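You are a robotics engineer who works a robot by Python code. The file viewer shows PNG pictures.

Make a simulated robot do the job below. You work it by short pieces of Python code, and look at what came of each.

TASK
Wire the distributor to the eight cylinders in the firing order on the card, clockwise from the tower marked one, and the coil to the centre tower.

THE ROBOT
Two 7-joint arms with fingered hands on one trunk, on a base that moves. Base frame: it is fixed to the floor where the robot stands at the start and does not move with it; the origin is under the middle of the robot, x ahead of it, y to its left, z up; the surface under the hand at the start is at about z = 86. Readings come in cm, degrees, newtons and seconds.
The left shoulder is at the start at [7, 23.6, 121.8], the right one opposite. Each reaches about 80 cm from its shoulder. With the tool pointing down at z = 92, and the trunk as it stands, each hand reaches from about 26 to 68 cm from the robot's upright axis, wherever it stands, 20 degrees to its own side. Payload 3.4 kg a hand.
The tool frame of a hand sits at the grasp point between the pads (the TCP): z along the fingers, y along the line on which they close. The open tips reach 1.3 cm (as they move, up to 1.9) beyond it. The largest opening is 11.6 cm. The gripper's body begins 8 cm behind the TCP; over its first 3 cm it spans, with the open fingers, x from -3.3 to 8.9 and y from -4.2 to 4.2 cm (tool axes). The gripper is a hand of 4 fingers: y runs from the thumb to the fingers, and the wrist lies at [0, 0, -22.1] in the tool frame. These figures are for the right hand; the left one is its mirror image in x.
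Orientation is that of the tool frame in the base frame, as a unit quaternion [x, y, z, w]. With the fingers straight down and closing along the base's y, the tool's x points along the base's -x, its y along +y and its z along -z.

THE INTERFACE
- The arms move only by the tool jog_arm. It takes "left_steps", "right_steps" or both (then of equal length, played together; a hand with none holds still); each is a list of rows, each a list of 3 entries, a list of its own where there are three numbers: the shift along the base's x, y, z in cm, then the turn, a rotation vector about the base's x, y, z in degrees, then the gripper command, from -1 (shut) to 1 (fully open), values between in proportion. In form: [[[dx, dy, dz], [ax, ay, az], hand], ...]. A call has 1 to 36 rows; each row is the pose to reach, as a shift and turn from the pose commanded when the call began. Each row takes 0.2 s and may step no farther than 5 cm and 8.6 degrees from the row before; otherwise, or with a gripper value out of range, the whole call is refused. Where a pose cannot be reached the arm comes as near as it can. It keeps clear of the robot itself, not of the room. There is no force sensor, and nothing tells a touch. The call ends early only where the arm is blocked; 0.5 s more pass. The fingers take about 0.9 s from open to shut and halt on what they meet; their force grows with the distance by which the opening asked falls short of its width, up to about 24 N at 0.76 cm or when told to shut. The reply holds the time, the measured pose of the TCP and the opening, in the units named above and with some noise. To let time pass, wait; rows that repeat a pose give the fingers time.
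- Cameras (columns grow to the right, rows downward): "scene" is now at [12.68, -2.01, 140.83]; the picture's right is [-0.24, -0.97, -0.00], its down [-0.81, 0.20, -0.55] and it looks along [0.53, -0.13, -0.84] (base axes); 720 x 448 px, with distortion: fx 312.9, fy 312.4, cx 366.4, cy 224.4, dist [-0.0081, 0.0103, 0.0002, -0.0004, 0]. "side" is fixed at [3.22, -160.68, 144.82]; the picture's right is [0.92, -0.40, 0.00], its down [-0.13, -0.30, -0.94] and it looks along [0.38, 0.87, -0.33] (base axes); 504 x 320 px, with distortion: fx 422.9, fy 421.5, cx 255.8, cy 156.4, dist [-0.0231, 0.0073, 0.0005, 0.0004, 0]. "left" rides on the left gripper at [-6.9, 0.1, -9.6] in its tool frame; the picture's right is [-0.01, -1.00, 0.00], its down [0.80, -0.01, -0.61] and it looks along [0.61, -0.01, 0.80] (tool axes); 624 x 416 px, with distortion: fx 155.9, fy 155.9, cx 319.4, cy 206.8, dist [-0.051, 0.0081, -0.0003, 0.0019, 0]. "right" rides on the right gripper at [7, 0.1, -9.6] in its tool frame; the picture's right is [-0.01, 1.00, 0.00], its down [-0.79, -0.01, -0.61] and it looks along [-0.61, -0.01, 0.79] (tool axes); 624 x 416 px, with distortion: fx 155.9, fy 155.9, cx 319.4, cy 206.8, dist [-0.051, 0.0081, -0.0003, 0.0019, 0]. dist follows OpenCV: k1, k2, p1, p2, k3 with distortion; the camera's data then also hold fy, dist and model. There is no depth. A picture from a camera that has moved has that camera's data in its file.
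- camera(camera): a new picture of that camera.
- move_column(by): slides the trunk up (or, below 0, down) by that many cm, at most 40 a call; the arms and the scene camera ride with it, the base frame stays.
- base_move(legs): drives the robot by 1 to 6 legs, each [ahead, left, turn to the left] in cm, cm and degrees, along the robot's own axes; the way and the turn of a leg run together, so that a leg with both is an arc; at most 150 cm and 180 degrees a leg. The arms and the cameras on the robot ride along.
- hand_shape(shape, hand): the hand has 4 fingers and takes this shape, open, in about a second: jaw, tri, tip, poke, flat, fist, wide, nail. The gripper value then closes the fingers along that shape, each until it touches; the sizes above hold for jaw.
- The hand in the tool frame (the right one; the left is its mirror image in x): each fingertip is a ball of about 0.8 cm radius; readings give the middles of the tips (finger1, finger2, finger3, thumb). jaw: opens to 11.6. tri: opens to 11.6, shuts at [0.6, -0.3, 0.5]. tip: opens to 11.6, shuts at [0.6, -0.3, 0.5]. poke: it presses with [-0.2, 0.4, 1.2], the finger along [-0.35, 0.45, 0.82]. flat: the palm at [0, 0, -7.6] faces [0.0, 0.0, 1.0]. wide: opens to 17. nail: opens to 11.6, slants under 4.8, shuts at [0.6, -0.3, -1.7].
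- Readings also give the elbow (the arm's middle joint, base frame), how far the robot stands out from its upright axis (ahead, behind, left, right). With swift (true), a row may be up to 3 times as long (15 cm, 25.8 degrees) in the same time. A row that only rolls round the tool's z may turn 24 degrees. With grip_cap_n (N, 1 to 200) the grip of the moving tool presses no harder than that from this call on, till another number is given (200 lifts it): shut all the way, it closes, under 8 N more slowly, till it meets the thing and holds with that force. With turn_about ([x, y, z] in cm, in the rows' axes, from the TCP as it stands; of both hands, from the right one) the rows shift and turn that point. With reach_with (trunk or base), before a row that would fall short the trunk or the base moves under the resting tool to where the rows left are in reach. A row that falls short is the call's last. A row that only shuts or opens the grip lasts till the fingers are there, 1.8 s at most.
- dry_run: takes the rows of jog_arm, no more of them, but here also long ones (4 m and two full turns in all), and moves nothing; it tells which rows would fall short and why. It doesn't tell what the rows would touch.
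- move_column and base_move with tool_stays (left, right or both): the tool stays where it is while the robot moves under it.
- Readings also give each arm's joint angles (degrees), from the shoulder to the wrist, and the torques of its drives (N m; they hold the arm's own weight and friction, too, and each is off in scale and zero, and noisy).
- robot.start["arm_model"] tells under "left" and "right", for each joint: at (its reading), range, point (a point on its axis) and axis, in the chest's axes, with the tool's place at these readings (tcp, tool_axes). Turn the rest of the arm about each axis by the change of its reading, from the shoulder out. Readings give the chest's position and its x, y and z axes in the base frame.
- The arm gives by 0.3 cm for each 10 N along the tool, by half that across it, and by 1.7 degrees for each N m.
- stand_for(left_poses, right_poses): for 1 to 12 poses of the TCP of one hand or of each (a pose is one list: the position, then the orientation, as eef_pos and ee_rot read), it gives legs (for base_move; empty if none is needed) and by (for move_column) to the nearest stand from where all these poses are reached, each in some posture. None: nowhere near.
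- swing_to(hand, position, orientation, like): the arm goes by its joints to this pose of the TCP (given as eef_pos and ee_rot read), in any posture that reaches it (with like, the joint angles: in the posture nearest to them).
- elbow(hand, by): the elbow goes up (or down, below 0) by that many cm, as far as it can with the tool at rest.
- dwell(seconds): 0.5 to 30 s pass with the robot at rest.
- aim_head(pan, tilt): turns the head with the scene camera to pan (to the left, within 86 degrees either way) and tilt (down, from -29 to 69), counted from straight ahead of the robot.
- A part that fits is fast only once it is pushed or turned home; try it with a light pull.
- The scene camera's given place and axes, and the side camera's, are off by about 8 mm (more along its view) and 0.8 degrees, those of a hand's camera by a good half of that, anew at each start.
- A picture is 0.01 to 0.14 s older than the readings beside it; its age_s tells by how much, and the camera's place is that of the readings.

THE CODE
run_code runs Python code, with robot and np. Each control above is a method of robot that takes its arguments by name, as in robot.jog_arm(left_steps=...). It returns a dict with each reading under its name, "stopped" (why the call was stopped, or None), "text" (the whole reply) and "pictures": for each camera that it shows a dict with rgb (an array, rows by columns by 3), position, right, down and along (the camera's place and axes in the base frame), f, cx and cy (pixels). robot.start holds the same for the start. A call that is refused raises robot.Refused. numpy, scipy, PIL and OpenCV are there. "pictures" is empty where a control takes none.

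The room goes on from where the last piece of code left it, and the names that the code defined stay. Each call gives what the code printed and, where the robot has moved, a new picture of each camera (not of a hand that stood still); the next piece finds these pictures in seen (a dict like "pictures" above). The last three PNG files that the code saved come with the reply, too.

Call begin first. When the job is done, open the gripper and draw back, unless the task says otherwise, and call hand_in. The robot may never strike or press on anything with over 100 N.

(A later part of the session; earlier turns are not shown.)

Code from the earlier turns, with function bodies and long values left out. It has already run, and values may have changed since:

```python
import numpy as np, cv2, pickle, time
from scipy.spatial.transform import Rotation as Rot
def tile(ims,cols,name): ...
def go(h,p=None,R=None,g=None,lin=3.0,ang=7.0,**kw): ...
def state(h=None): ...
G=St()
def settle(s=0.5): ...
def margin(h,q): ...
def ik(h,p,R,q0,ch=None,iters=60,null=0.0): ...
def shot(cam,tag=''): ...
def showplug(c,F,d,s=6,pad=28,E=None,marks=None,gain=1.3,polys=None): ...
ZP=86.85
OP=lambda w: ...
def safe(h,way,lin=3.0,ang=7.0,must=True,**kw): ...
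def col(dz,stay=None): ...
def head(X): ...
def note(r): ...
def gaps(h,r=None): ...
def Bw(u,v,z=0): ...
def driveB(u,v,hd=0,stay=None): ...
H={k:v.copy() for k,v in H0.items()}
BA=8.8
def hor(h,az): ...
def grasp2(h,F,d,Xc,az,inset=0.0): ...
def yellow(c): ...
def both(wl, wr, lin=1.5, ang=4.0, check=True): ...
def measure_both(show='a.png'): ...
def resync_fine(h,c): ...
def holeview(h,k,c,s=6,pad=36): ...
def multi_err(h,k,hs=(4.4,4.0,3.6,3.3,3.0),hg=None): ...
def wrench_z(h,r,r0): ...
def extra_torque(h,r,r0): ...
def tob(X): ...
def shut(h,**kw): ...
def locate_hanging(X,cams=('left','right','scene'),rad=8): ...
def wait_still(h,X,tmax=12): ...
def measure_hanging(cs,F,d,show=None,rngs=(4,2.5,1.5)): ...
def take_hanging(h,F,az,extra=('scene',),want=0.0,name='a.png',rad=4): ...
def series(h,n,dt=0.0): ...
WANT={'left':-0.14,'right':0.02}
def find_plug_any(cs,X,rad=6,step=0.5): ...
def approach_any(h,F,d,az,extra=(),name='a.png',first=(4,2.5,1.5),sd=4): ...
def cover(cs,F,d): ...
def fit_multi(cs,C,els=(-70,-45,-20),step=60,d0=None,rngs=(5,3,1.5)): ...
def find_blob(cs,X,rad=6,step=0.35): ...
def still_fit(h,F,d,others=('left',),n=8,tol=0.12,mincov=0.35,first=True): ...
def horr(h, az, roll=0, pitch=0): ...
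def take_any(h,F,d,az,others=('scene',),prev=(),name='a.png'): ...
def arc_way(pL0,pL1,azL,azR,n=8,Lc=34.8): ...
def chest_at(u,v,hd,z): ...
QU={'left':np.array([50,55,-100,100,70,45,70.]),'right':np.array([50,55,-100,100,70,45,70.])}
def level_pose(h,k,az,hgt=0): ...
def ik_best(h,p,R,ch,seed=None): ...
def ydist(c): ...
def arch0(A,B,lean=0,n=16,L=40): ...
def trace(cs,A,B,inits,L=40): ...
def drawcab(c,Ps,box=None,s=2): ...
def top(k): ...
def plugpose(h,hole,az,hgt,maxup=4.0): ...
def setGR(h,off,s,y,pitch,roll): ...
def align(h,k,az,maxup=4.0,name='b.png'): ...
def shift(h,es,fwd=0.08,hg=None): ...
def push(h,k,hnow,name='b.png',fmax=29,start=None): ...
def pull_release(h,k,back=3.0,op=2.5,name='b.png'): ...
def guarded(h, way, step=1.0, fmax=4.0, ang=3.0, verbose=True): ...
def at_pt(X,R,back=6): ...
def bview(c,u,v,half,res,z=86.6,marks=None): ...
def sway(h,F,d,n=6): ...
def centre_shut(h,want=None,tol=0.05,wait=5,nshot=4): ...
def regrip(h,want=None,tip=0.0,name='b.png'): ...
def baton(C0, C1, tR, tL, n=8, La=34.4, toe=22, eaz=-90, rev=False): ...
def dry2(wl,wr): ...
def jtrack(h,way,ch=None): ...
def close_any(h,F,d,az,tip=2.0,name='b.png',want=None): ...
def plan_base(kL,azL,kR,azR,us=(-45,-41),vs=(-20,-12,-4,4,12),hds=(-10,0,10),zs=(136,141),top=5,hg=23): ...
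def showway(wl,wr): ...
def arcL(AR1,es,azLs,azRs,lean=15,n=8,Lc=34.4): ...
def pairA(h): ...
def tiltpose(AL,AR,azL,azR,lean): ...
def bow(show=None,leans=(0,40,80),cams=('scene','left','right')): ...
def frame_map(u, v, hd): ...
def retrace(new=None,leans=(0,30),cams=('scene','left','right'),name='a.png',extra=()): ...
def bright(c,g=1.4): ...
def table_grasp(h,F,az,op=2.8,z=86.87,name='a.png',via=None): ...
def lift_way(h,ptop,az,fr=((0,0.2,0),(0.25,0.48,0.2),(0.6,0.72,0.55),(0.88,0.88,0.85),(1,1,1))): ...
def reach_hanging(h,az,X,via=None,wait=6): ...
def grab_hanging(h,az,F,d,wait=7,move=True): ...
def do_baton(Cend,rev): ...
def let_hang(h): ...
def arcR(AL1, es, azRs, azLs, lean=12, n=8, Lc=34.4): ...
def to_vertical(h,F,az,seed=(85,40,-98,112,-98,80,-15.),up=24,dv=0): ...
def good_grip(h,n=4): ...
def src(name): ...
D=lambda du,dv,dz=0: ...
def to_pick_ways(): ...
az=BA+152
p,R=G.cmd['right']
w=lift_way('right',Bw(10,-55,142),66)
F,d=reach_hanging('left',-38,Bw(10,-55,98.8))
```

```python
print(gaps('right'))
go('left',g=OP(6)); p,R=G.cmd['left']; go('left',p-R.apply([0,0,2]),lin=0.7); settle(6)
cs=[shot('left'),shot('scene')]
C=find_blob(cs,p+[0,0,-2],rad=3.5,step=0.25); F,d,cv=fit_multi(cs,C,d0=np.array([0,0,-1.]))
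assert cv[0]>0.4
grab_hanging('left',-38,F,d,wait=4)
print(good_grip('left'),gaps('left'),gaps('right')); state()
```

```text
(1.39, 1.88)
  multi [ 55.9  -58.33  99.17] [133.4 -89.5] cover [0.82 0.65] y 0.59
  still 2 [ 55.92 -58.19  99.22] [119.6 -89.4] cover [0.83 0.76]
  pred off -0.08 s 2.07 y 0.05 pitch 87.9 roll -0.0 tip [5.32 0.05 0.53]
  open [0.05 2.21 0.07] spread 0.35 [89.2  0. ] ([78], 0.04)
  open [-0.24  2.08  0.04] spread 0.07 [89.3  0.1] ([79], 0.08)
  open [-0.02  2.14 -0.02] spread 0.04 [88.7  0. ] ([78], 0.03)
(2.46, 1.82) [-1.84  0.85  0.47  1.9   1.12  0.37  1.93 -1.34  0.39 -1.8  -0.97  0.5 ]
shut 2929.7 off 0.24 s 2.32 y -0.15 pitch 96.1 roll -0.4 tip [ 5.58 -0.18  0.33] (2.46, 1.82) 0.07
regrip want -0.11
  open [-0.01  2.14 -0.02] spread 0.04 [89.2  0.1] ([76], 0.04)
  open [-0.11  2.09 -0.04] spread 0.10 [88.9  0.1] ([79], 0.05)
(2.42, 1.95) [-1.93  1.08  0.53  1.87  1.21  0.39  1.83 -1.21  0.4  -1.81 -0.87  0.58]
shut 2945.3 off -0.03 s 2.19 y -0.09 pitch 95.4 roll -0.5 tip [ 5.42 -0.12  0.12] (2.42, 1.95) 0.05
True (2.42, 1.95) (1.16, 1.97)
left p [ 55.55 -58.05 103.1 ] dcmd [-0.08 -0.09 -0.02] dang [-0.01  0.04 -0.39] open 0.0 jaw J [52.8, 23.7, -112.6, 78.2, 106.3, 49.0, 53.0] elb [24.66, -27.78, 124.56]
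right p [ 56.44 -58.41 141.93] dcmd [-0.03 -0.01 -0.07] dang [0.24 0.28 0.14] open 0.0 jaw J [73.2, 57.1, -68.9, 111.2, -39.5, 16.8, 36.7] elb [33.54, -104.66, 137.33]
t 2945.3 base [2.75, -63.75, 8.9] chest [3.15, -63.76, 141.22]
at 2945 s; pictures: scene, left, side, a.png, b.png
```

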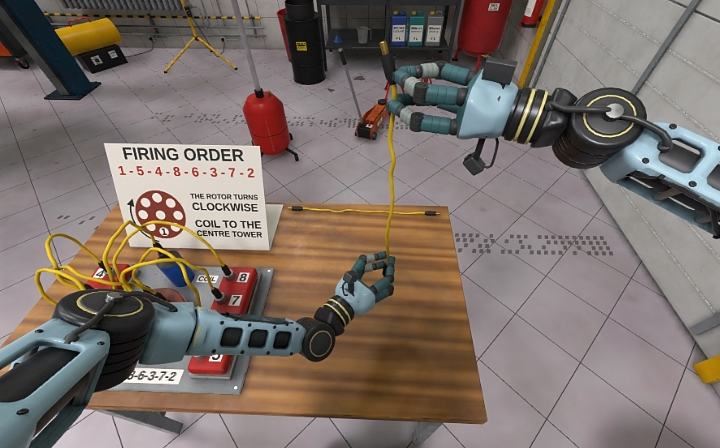

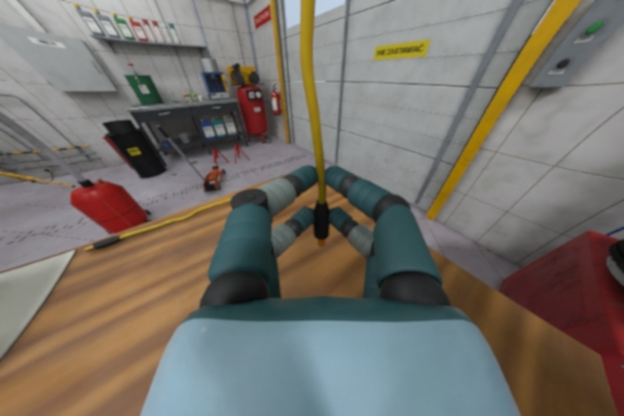

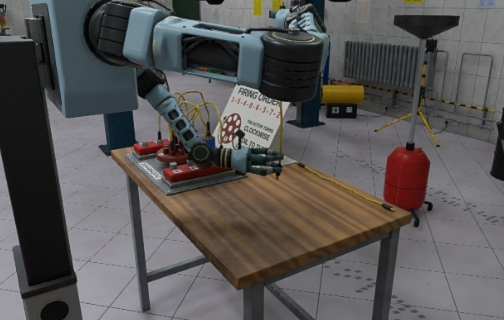

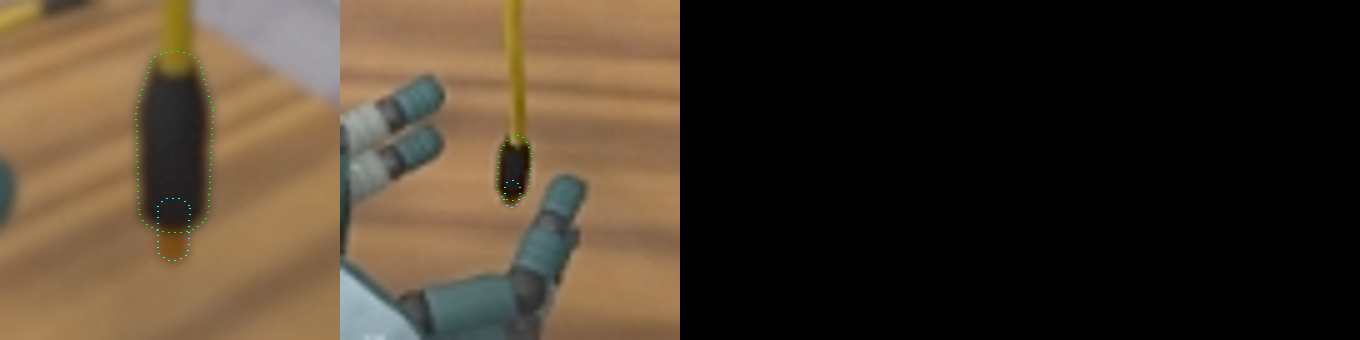

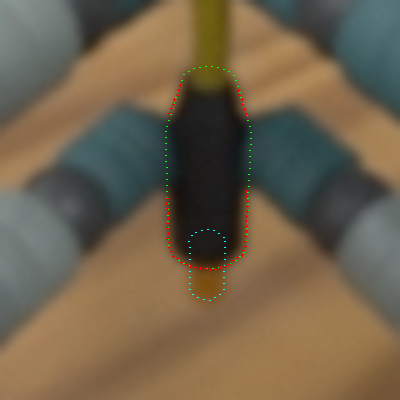

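```python
do_baton(Bw(10,-52,121.5),False)
head(Bw(10,-50,112))
F,d=let_hang('right')
note(robot.elbow(hand='right',by=8))
WANT['right']=0.0
p,R=grasp2('right',F,d,F-5.9*d,30,0); safe('right',[(p-R.apply([0,0,2]),R,OP(6))],lin=1.2); settle(4)
F,d,cs=still_fit('right',F,d,others=('scene',)); tile([showplug(c,F,d,5,34) for c in cs],4,'a.png'); assert d[2]<-0.9
close_any('right',F,d,30,tip=0.0)
print(gaps('right'), gaps('left'))
state()
```

```text
(2.42, 2.07) (1.16, 1.87)
(2.42, 2.07) (1.16, 1.93)
left p [ 55.68 -55.01 140.5 ] dcmd [ 0.    0.08 -0.1 ] dang [ 0.   -0.    0.61] open 0.0 jaw J [115.2, 51.4, -118.9, 120.2, 130.9, 17.4, -120.5] elb [20.55, -17.19, 148.29]
right p [ 55.41 -55.75 102.37] dcmd [-0.23 -0.02 -0.03] dang [-0.05  0.15  0.38] open 0.0 jaw J [1.9, 9.8, -36.1, 76.9, 20.9, 17.5, 79.1] elb [17.11, -88.37, 114.23]
t 2959.1 base [2.75, -63.75, 8.9] chest [3.04, -63.51, 141.27]
  multi [ 55.64 -55.77  97.37] [-171.2  -86.3] cover [0.86 0.59] y 0.63
  still 2 [ 55.84 -56.23  97.42] [-160.4  -87.3] cover [0.85 0.76]
  pred off -0.08 s 2.09 y 0.08 pitch -89.9 roll 0.0 tip [-5.34  0.09  0.4 ]
  open [-0.22  2.08  0.06] spread 0.01 [-89.4   0. ] ([93], 0.04)
  open [0.11 2.15 0.01] spread 0.02 [-90.3   0. ] ([91], 0.03)
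  open [ 0.    2.1  -0.02] spread 0.01 [-90.8   0.1] ([92], 0.06)
(2.32, 1.88) [ 1.94  0.97  0.62 -1.9   1.14  0.34 -1.9  -1.18  0.3   1.79 -0.91  0.6 ]
shut 2996.2 off 0.06 s 2.17 y -0.01 pitch -98.5 roll -3.0 tip [-5.39 -0.19  0.02] (2.32, 1.88) 0.07
(2.32, 1.88) (2.42, 2.07)
left p [ 55.64 -55.12 140.62] dcmd [-0.04 -0.03  0.02] dang [0.11 0.04 0.51] open 0.0 jaw J [115.2, 51.3, -119.1, 120.3, 131.0, 17.7, -120.6] elb [20.43, -17.02, 148.41]
right p [ 55.51 -56.56 101.41] dcmd [-0.09  0.02 -0.01] dang [ 0.06  0.11 -0.08] open 0.03 jaw J [42.0, 26.8, -101.1, 77.7, 104.4, 50.1, 48.0] elb [31.38, -92.99, 121.87]
t 2996.2 base [2.75, -63.75, 8.9] chest [3.09, -63.57, 141.3]
at 2996 s; pictures: scene, right, left, side, a.png, b.png
```

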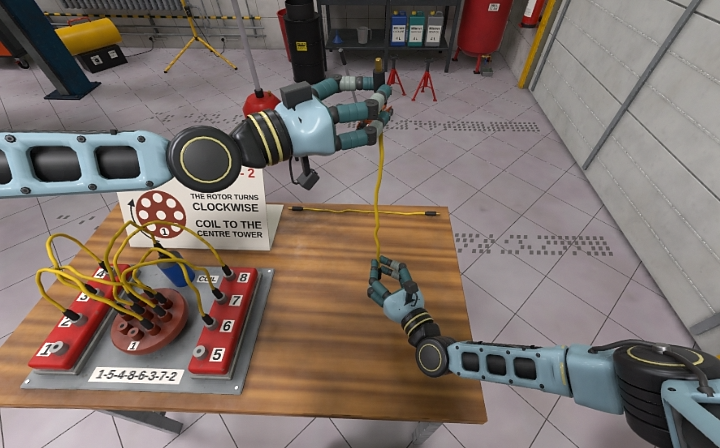

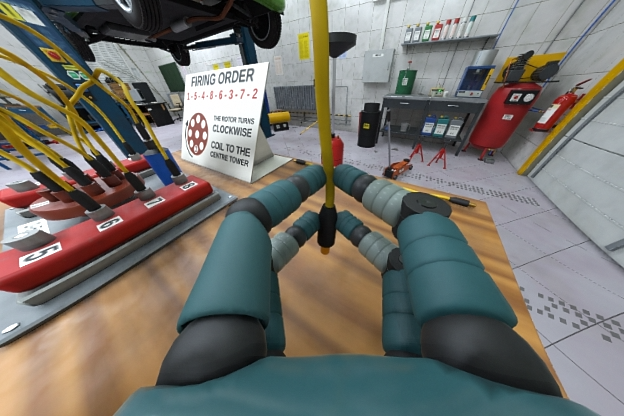

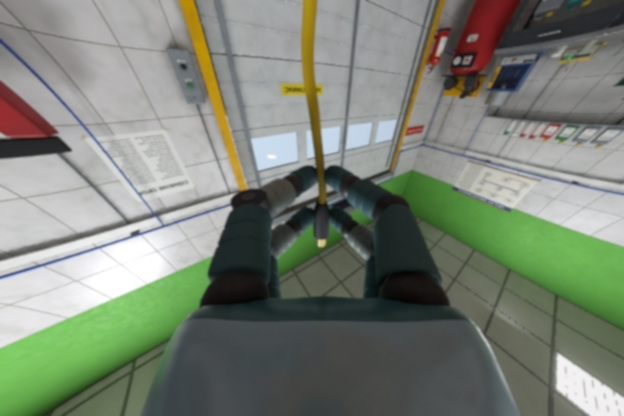

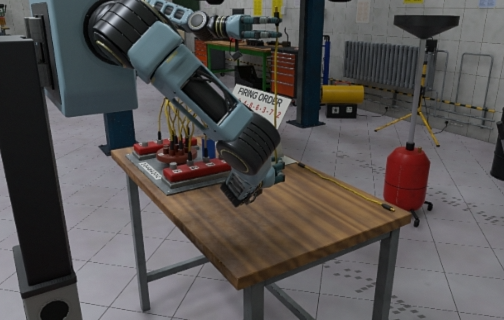

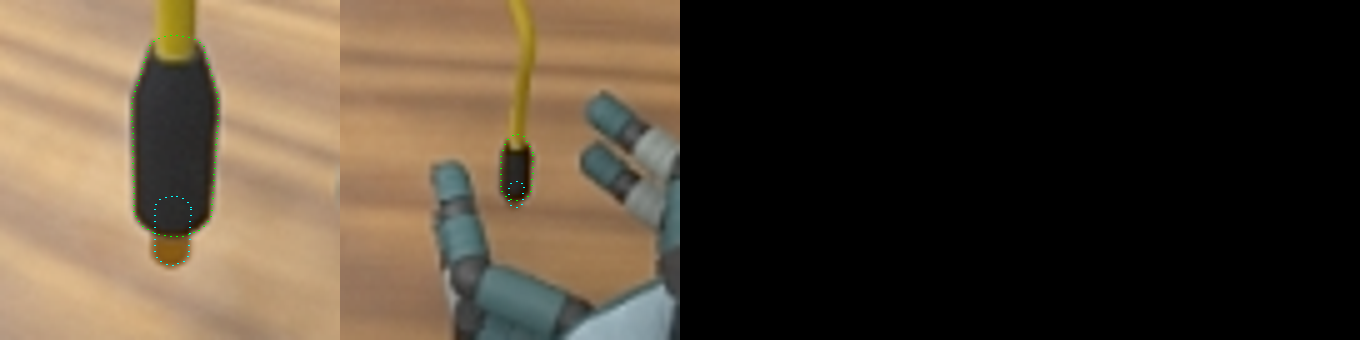

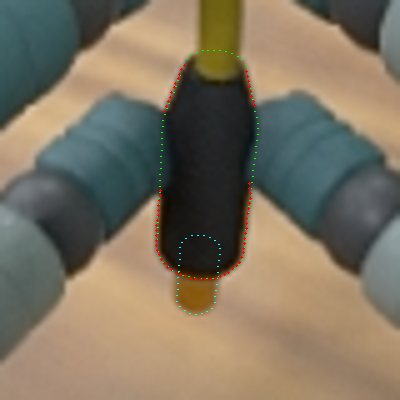

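```python
wl,wr=arcL(Bw(11,-63,121),(35,65,100),(-55,-42,-30,-30,-30),(30,55))
both(wl[:5],wr[:5],lin=1.2,ang=4); print(gaps('left'),gaps('right'))
both(wl[5:],wr[5:],lin=1.2,ang=4); print(gaps('left'),gaps('right'))
note(robot.elbow(hand='left',by=4))
measure_both(); P=bow('b.png'); state()
plan_base('T2',-8,'c5',68,us=(-54,-50),vs=(-6,-12,-18),hds=(5,15,25),zs=(136,))
stand=(-52,-12,13)
for zc,AL,AR in((142,Bw(-3,4,126),Bw(-5,-17,126)),(142,Bw(-8,4,122),Bw(-9,-17,122)),(136,Bw(-8,4,110),Bw(-9,-17,110)),(136,Bw(-3.1,3.1,101),Bw(-7.6,-15.3,100))):
    a,b=tiltpose(AL,AR,-8,68,0); ch=chest_at(*stand,zc)
    for h,w in(('left',a),('right',b)):
        q,e=ik(h,*w,QU[h],ch,iters=30,null=0.4); print(h,q.round(),round(e,2),margin(h,q).min().round())
```

```text
(2.42, 2.07) (2.32, 1.88)
(2.42, 1.93) (2.32, 1.88)
left own   off 0.01 s 2.19 y -0.10 pitch 96.7 roll -0.1 tip [ 5.42 -0.1   0.07] (2.42, 1.93)
left multi off 0.02 s 2.18 y -0.09 pitch 96.3 roll -0.1 tip [ 5.41 -0.1   0.11] ([52, 37, 12], 0.22)
right own   off 0.03 s 2.18 y -0.01 pitch -97.3 roll -2.2 tip [-5.4  -0.14  0.07] (2.32, 1.88)
right multi off -0.18 s 2.05 y -0.03 pitch -94.2 roll -2.1 tip [-5.28 -0.15  0.05] ([68, 35, 15], 0.23)
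bow lean 16 height 10.2 out 3.0 cost 1.6
left p [ 50.71 -45.62 119.34] dcmd [-0.01 -0.22  0.08] dang [-0.13 -0.16 -0.56] open 0.0 jaw J [58.3, 66.2, -94.3, 129.0, 144.1, 35.8, 22.9] elb [13.71, -13.93, 134.16]
right p [ 58.   -66.56 119.31] dcmd [-0.02  0.17  0.06] dang [ 0.03  0.53 -0.26] open 0.04 jaw J [87.8, 62.3, -120.0, 106.4, 55.3, 21.0, 121.7] elb [31.68, -106.2, 139.04]
t 3009.1 base [2.75, -63.75, 8.9] chest [3.08, -63.77, 141.23]
23 -54 -6 5 136 [ 26.  28. -83.  88. 107.  59.  28.] [  50.   51. -111.   78.   43.   56.  104.]
22 -54 -18 15 136 [ 34.  35. -86.  85. 100.  48.  43.] [  44.   50. -105.   87.   59.   48.   85.]
19 -54 -12 5 136 [ 28.  38. -84.  91. 106.  58.  34.] [  50.   45. -109.   80.   48.   50.   99.]
18 -54 -12 15 136 [ 31.  27. -85.  83. 103.  49.  35.] [  44.   57. -107.   87.   53.   53.   91.]
17 -54 -18 5 136 [ 30.  46. -86.  93. 104.  56.  43.] [  49.   38. -108.   79.   53.   44.   93.]
left [ 43.  47. -81. 126. 138.  56.   3.] 0.0 18.0
right [  64.   85. -101.  123.   45.   30.  109.] 0.0 21.0
left [ 34.  50. -83. 128. 125.  58.   7.] 0.0 16.0
right [  56.   85. -103.  125.   50.   35.   95.] 0.0 19.0
left [ 29.  46. -85. 117. 114.  57.  17.] 0.0 27.0
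right [  50.   76. -105.  114.   51.   42.   90.] 0.0 30.0
left [ 28.  32. -84.  89. 103.  52.  33.] 0.0 55.0
right [  43.   57. -106.   90.   52.   52.   89.] 0.0 41.0
at 3009 s; pictures: scene, right, left, side, a.png, b.png
```

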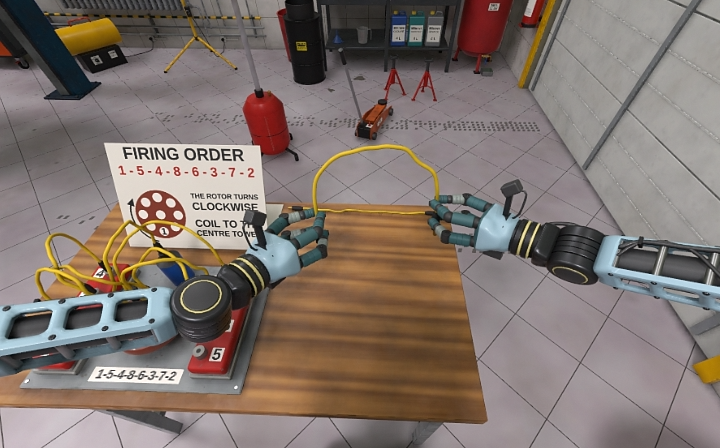

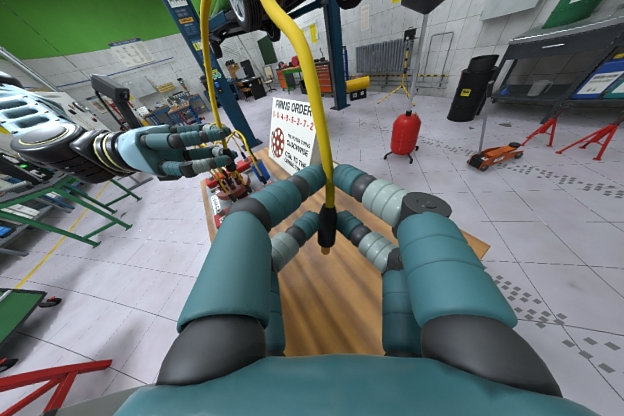

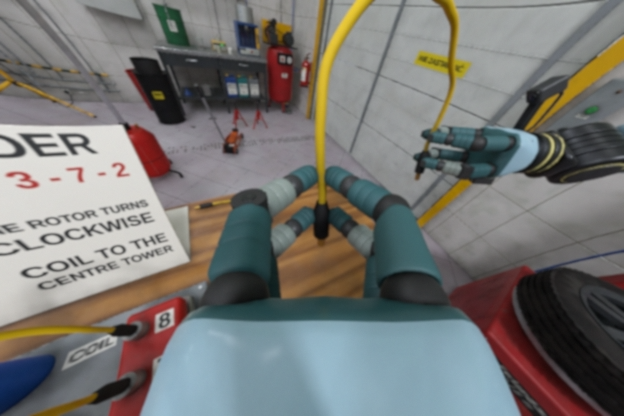

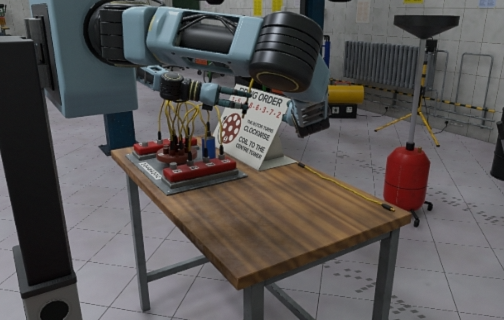

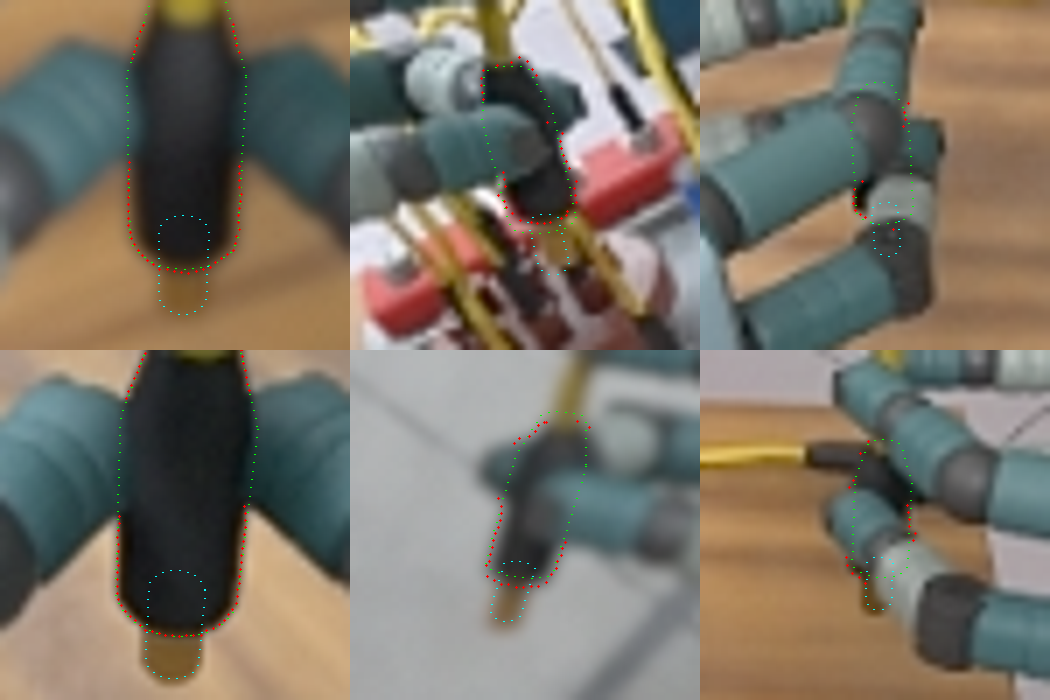

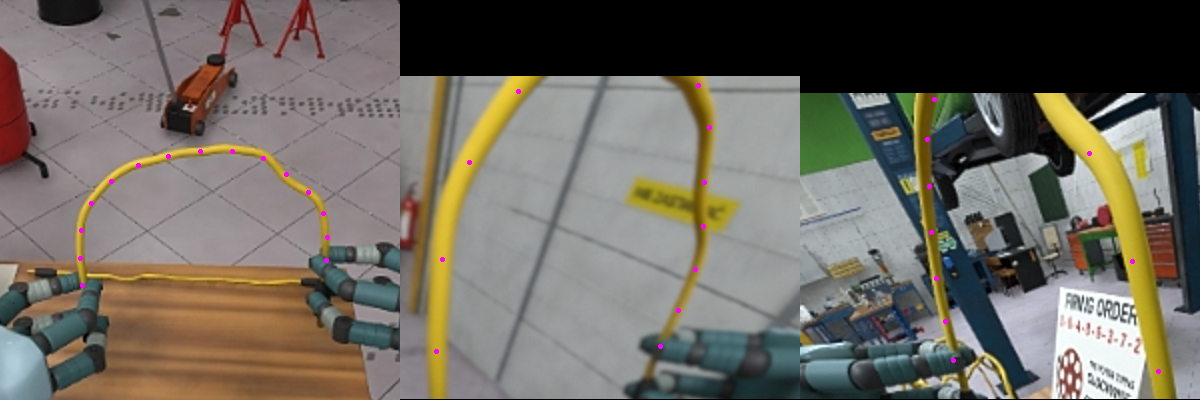

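```python
stand=(-53,-11,11)
fm=frame_map(*stand)
a,b=tiltpose(Bw(-3,4,126),Bw(-5,-17,126),-8,68,8)
A,B=fm(a),fm(b); print(dry2([A],[B]))
both([A],[B],lin=1.2,ang=3); print(gaps('left'),gaps('right'))
measure_both()
driveB(*stand); head(Bw(-4,-5,102))
a,b=tiltpose(Bw(-8.5,4,122),Bw(-8.5,-17,122),-8,68,6); both([a],[b],lin=1.2,ang=3)
col(-6)
a,b=tiltpose(Bw(-8.5,4,108),Bw(-8.5,-17,108),-8,68,2); both([a],[b],lin=1.2,ang=3)
head(Bw(-4,-5,100)); state(); print(gaps('left'),gaps('right'))
P=bow(); print(' '.join('%d,%d,%d'%tuple(tob(x).round()) for x in P))
measure_both()
```

```text
every row is in reach
left 
(2.42, 1.93) (2.32, 1.79)
left own   off 0.08 s 2.20 y -0.09 pitch 99.0 roll -0.3 tip [ 5.42 -0.11  0.  ] (2.42, 1.93)
left multi off 0.01 s 2.20 y -0.09 pitch 95.7 roll -0.5 tip [ 5.43 -0.12  0.13] ([54, 30, 6], 0.18)
right own   off 0.02 s 2.18 y -0.01 pitch -96.7 roll -2.2 tip [-5.4  -0.14  0.09] (2.32, 1.79)
right multi off -0.12 s 2.04 y -0.02 pitch -98.2 roll -3.0 tip [-5.23 -0.2  -0.12] ([66, 28, 23], 0.27)
resync right [-0.24 -0.37  0.1 ]
left p [ 28.66  -3.5  106.17] dcmd [ 0.04 -0.56  0.05] dang [ 0.28  0.13 -0.81] open 0.01 jaw J [46.6, 44.9, -105.6, 117.1, 121.1, 68.7, 22.4] elb [-5.59, 20.99, 120.19]
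right p [ 32.2  -24.04 105.98] dcmd [ 0.    0.11 -0.13] dang [-0.03  0.14 -0.35] open 0.04 jaw J [67.7, 69.5, -123.8, 109.3, 56.4, 45.3, 91.2] elb [20.16, -64.64, 129.37]
t 3034.1 base [-12.45, -24.7, 20.0] chest [-12.3, -24.66, 135.57]
(2.42, 1.93) (2.32, 1.79)
bow lean 2 height 10.8 out 0.3 cost 1.8
-8,4,108 -8,4,110 -8,3,113 -8,3,115 -8,1,117 -8,-1,118 -8,-4,119 -8,-6,119 -8,-9,119 -8,-11,118 -9,-13,117 -9,-15,115 -9,-16,113 -9,-17,110 -8,-17,108
left own   off 0.09 s 2.22 y -0.02 pitch 98.5 roll -2.3 tip [ 5.44 -0.16  0.04] (2.42, 1.93)
left multi off 0.08 s 2.35 y 0.73 pitch 96.0 roll -21.8 tip [ 5.32 -0.65  0.2 ] ([12, 34, 18], 0.33)
right own   off 0.05 s 2.21 y -0.02 pitch -96.9 roll -1.7 tip [-5.44 -0.13  0.11] (2.32, 1.79)
right multi off -0.12 s 2.10 y -0.03 pitch -94.3 roll -1.5 tip [-5.33 -0.12  0.1 ] ([56, 10, 7], 0.13)
at 3034 s; pictures: scene, right, left, side, a.png
```

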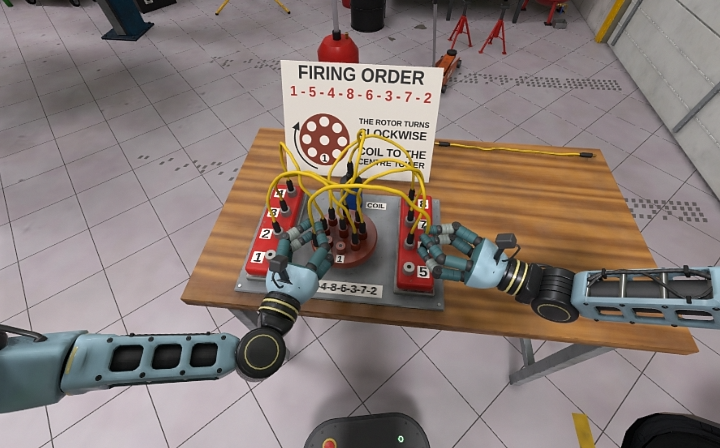

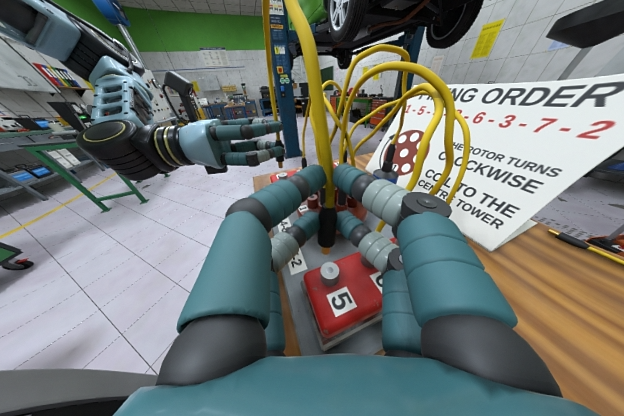

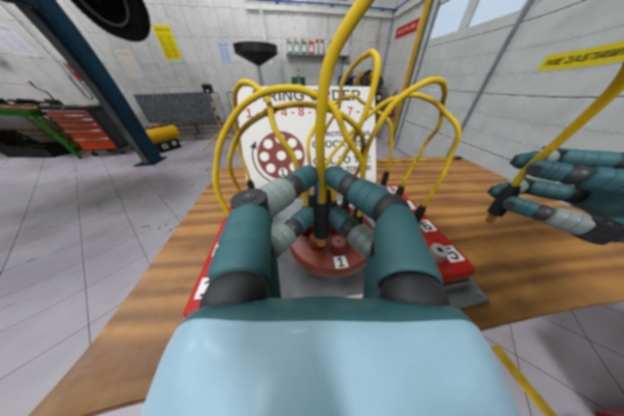

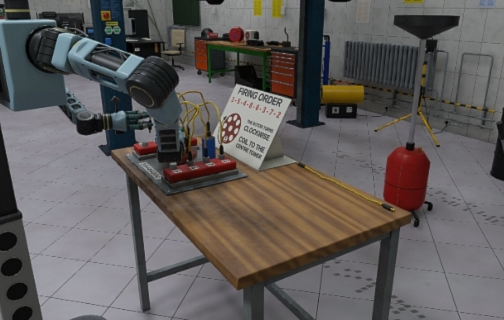

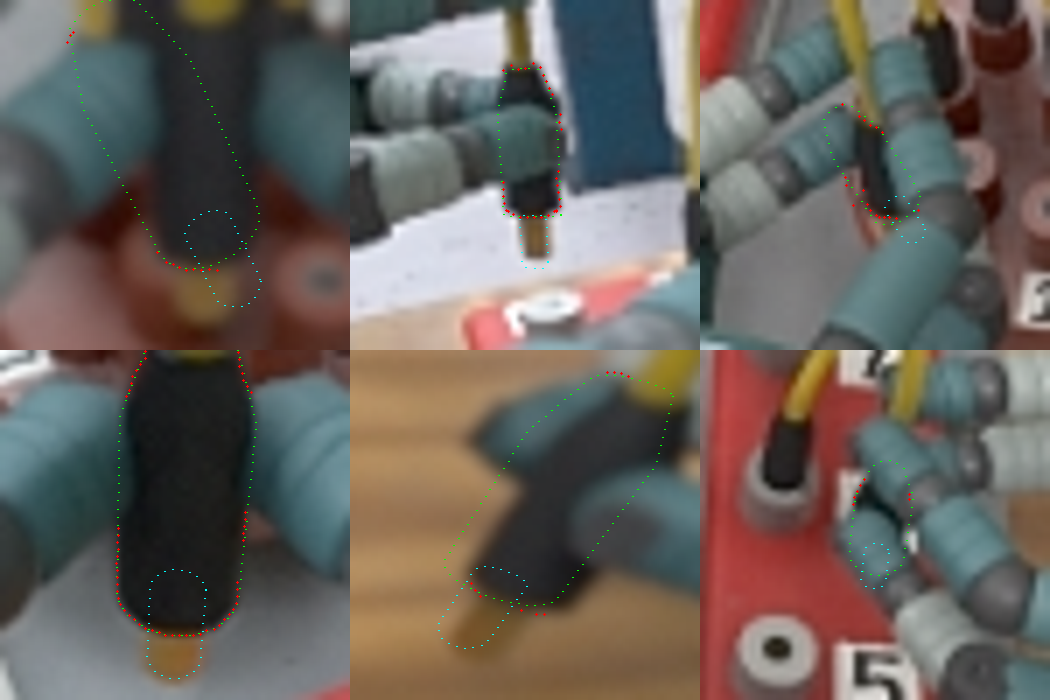

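```python
setGR('left',0.0,2.16,-0.09,95.8,-0.4); setGR('right',-0.12,2.09,-0.02,-95.0,-2.0)
resync_fine('left',shot('left')); resync_fine('right',shot('right'))
a=plugpose('left',H['T2']+D(-4.5,0.6),-8,4.4,0.5); b=plugpose('right',H['c5']+D(-0.5,-1),68,5.2,1.0)
both([a],[b],lin=0.9,ang=3)
a=plugpose('left',H['T2'],-8,4.4,0.5)
print(guarded('left',[(a[0],a[1],G.grip['left'])],step=0.8,fmax=4)); print(gaps('left'))
es,em,dz,c=align('left','T2',-8,0.5); print(es,em,dz); state()
holeview('left','T2',c,6,40).save('b.png')
```

```text
left off -0.00 s 2.16 y -0.09 pitch 95.8 roll -0.4 tip [ 5.39 -0.11  0.13]
right off -0.12 s 2.09 y -0.02 pitch -95.0 roll -2.0 tip [-5.31 -0.14  0.06]
guard ok [2.1, 0.9, 1.4, 3.1, 1.9]
True
(2.42, 1.93)
  left T2 fwd/left seen [-0.22 -0.01] sd [0.03 0.02] 5 map [0.03 0.  ] sd [0.03 0.04] dz -0.02
[-0.22 -0.01] [0.03 0.  ] -0.021325435609481413
left p [ 34.39  -2.93 101.96] dcmd [-0.02 -0.03 -0.03] dang [ 0.   -0.15 -0.23] open 0.01 jaw J [45.2, 34.7, -103.1, 96.7, 117.0, 64.3, 32.2] elb [-2.65, 17.74, 118.18]
right p [ 32.52 -23.19 103.01] dcmd [-0.04 -0.1  -0.08] dang [ 0.14 -0.09  0.23] open 0.04 jaw J [61.4, 61.8, -122.2, 99.9, 57.3, 51.8, 86.3] elb [21.75, -61.99, 127.16]
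t 3043.2 base [-12.45, -24.7, 20.0] chest [-12.04, -24.73, 135.73]
at 3043 s; pictures: scene, right, left, side, b.png
```

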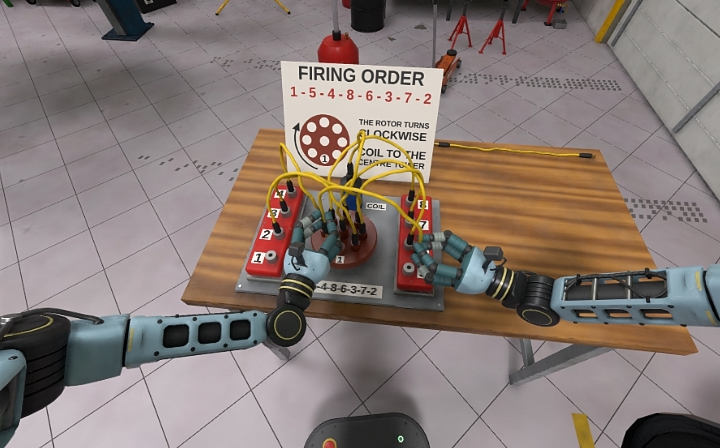

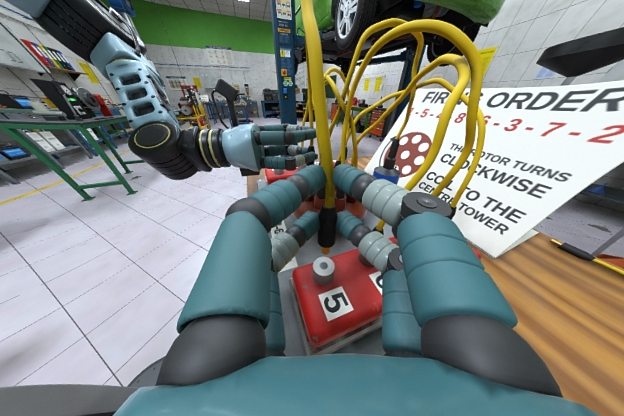

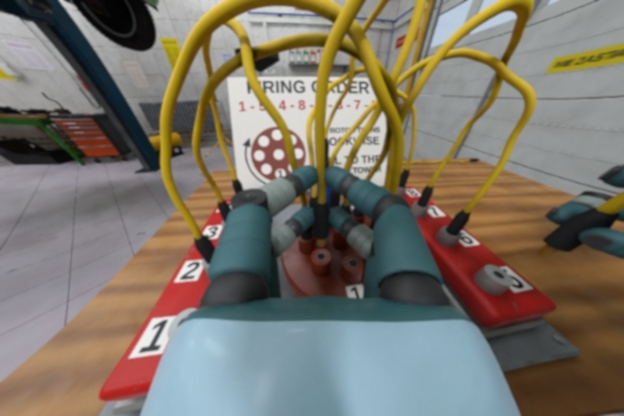

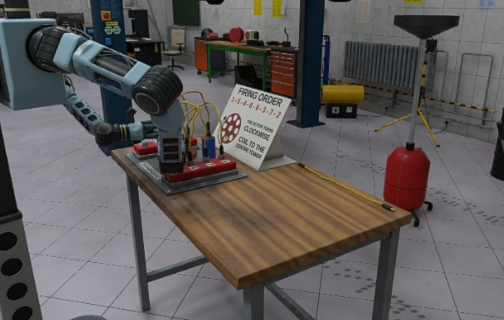

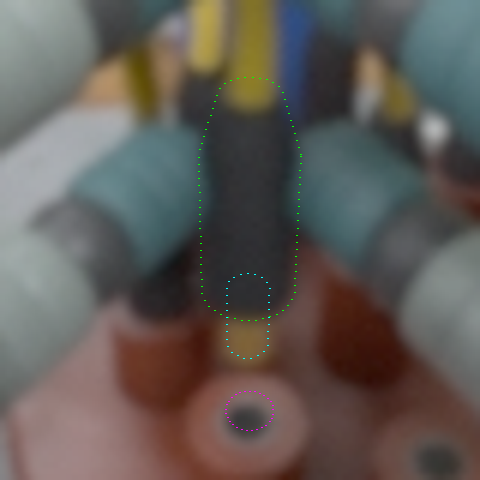

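```python
shift('left',es,0.08)
ok=push('left','T2',3.0+dz); print(ok)
if ok: print(pull_release('left','T2',op=2.1))
state()
```

```text
1.30:h1.24 F[0, 0, 0] | 1.05:h0.96 F[-1, 0, 0] | 0.80:h0.89 F[1, 0, 2] | 0.50:h0.56 F[0, 0, 5] | 0.20:h0.47 F[-2, 1, 9] | 0.00:h0.34 F[-1, 0, 11] | -0.15:h0.31 F[-1, 0, 13] | -0.25:h0.21 F[-2, 0, 15] | -0.35:h0.18 F[0, 0, 15] | -0.45:h0.18 F[-2, 0, 19] | -0.55:h0.17 F[-2, 0, 19] | -0.65:h-0.19 F[0, 0, 14] | -0.75:h-0.21 F[-1, 0, 14] | -0.85:h-0.27 F[-1, 0, 16] | -0.95:h-0.29 F[-4, 0, 20] CLICK at 19 N
True
pull -0.45:h-0.20 F8.1 | -0.25:h-0.18 F3.7 | -0.10:h-0.15 F-1.0 | 0.03:h-0.14 F-3.6
seated plug minus socket [0. 0. 0.] [  0. -90.]
True
left p [31.09 -2.89 98.53] dcmd [-0.03  0.06 -0.19] dang [ 0.    0.01 -0.39] open 2.3 jaw J [41.3, 34.4, -106.3, 93.8, 111.9, 68.2, 36.3] elb [-3.9, 17.51, 116.96]
right p [ 32.46 -23.22 102.95] dcmd [-0.1  -0.13 -0.14] dang [ 0.14 -0.09  0.46] open 0.04 jaw J [61.5, 61.8, -122.2, 99.9, 57.3, 51.8, 86.4] elb [21.76, -62.04, 127.29]
t 3060.0 base [-12.45, -24.7, 20.0] chest [-12.19, -24.7, 135.61]
at 3060 s; pictures: scene, left, side, b.png
```

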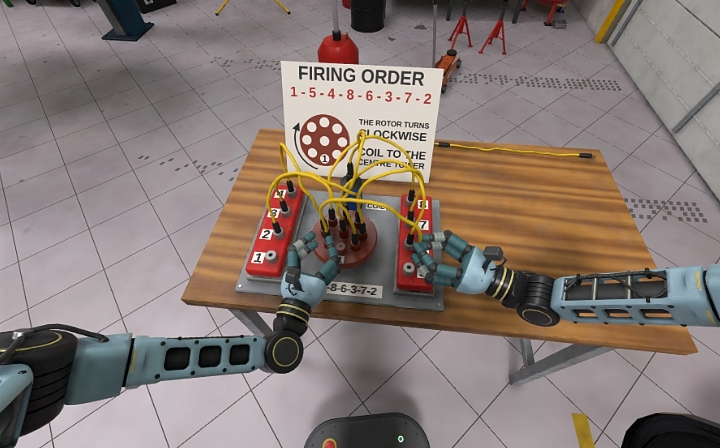

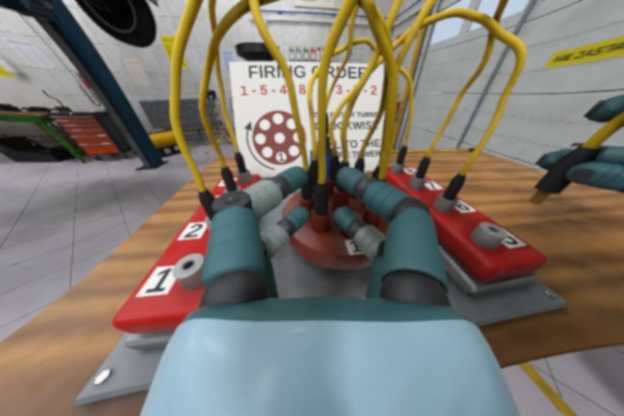

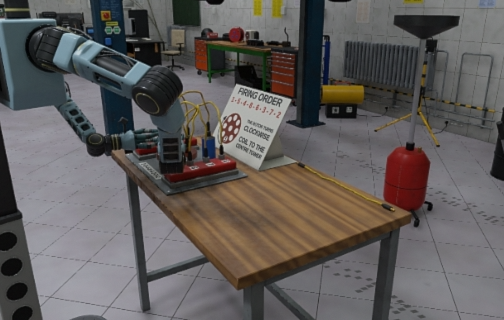

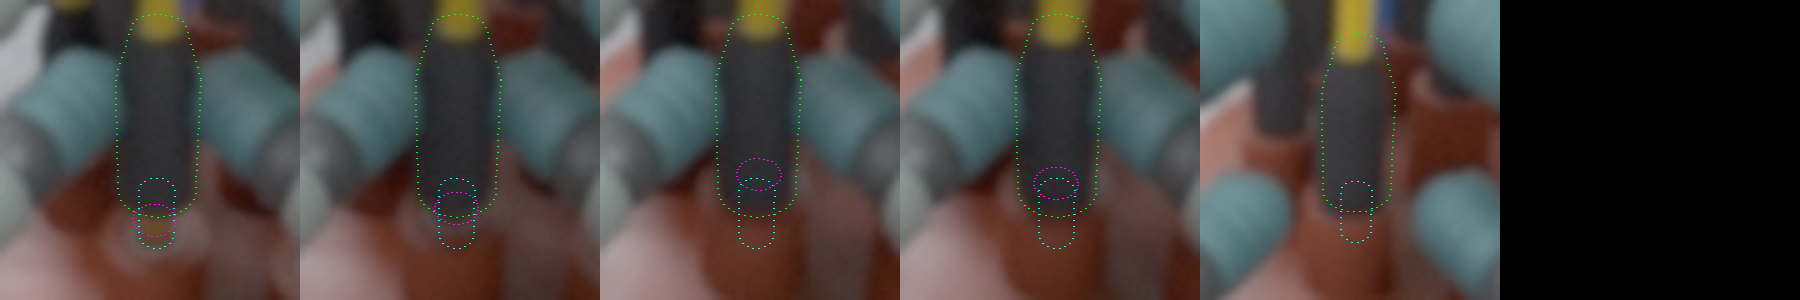

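```python
p,R=G.cmd['left']; print(guarded('left',[(p-R.apply([0,0,6])+[0,0,2],R,G.grip['left'])],step=1.0,fmax=4))
print(gaps('right'))
es,em,dz,c=align('right','c5',68,1.0); print(es,em,dz); state()
holeview('right','c5',c,6,40).save('b.png')
```

```text
guard ok [0.5, 0.5, 2.4, 1.6, 0.4, 2.1]
True
(2.32, 1.79)
  right c5 fwd/left seen [-0.05  0.05] sd [0.02 0.05] 5 map [0.04 0.09] sd [0.05 0.05] dz -0.05
[-0.06 -0.04] [-0.08  0.06] -0.05327398426192422
left p [ 25.17  -3.08 100.61] dcmd [ 0.04 -0.04 -0.06] dang [-0.08  0.01 -0.31] open 2.3 jaw J [38.9, 42.4, -109.2, 106.9, 108.5, 73.6, 31.6] elb [-6.83, 19.67, 118.17]
right p [ 32.87 -22.04 100.67] dcmd [-0.03 -0.02 -0.23] dang [ 0.15 -0.09 -0.12] open 0.04 jaw J [58.1, 56.9, -120.7, 94.4, 59.1, 53.4, 85.5] elb [22.11, -60.47, 125.27]
t 3068.4 base [-12.45, -24.7, 20.0] chest [-12.26, -24.83, 135.59]
at 3068 s; pictures: scene, right, left, side, b.png
```

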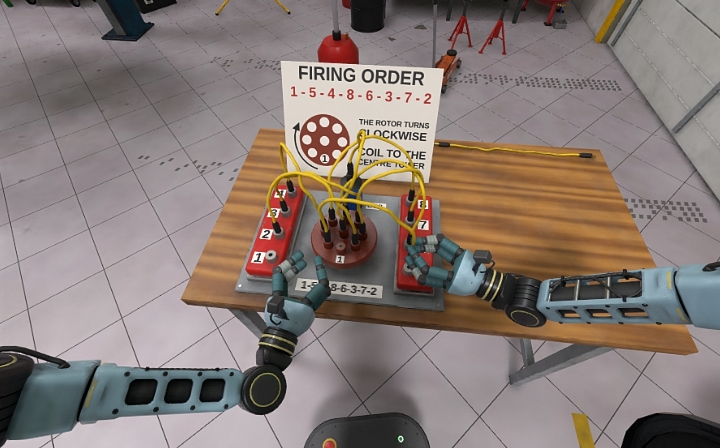

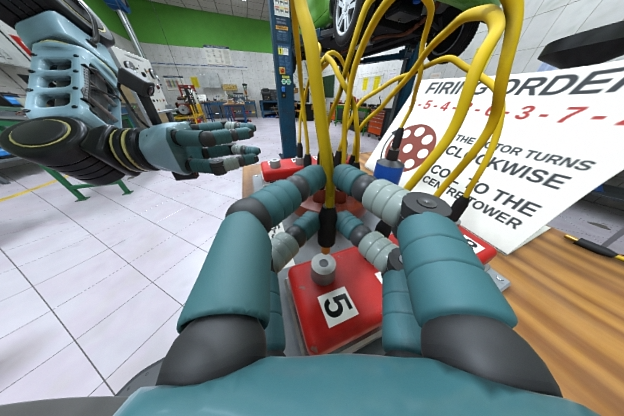

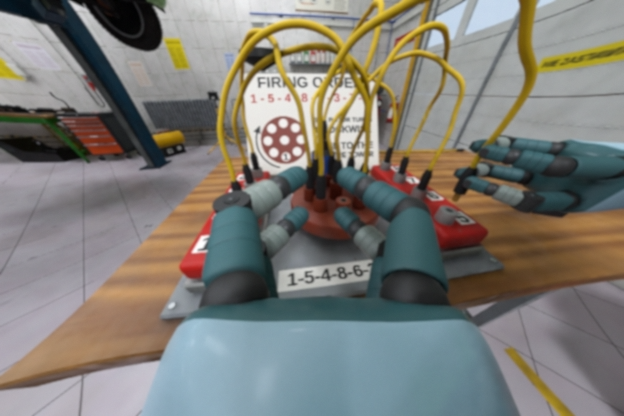

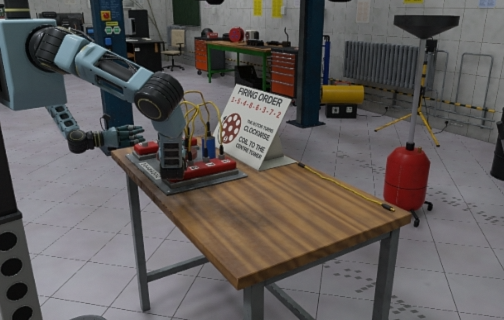

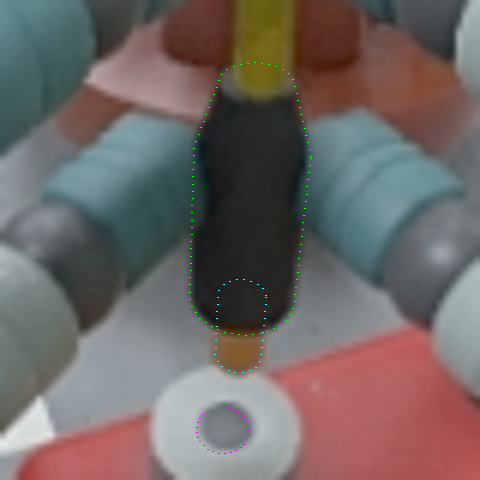

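```python
shift('right',es,0.05)
ok=push('right','c5',3.0+dz); print(ok)
if ok: print(pull_release('right','c5',op=2.1))
state()
```

```text
1.30:h1.30 F[0, 0, 0] | 1.05:h1.01 F[0, 1, 1] | 0.80:h0.84 F[0, 0, 4] | 0.50:h0.65 F[0, 0, 4] | 0.20:h0.48 F[0, 0, 8] | 0.00:h0.39 F[0, 0, 12] | -0.15:h0.38 F[-1, 0, 15] | -0.25:h0.34 F[-1, 0, 16] | -0.35:h0.30 F[0, -1, 18] | -0.45:h0.14 F[0, -1, 20] | -0.55:h0.10 F[0, -2, 22] | -0.65:h0.13 F[1, -2, 24] | -0.75:h0.12 F[1, -1, 24] | -0.85:h-0.10 F[0, -1, 18] | -0.95:h-0.12 F[0, -1, 21] CLICK at 24 N
True
pull -0.45:h-0.11 F10.3 | -0.25:h-0.11 F6.8 | -0.10:h-0.12 F3.3 | 0.03:h-0.02 F-0.1 | 0.15:h-0.06 F-7.8
seated plug minus socket [ 0.04  0.14 -0.28] [-107.  -83.]
True
left p [ 25.2   -3.03 100.61] dcmd [ 0.07  0.01 -0.06] dang [ 0.   -0.15 -0.23] open 2.3 jaw J [39.8, 42.2, -110.2, 106.9, 109.0, 74.2, 31.8] elb [-6.78, 19.79, 117.88]
right p [ 32.14 -25.11  97.55] dcmd [-0.02 -0.14 -0.2 ] dang [ 0.09 -0.03  0.05] open 2.25 jaw J [54.5, 55.2, -123.3, 87.3, 57.7, 60.5, 86.7] elb [22.01, -60.09, 124.16]
t 3085.2 base [-12.45, -24.7, 20.0] chest [-12.21, -24.67, 135.59]
at 3085 s; pictures: scene, right, side, b.png
```

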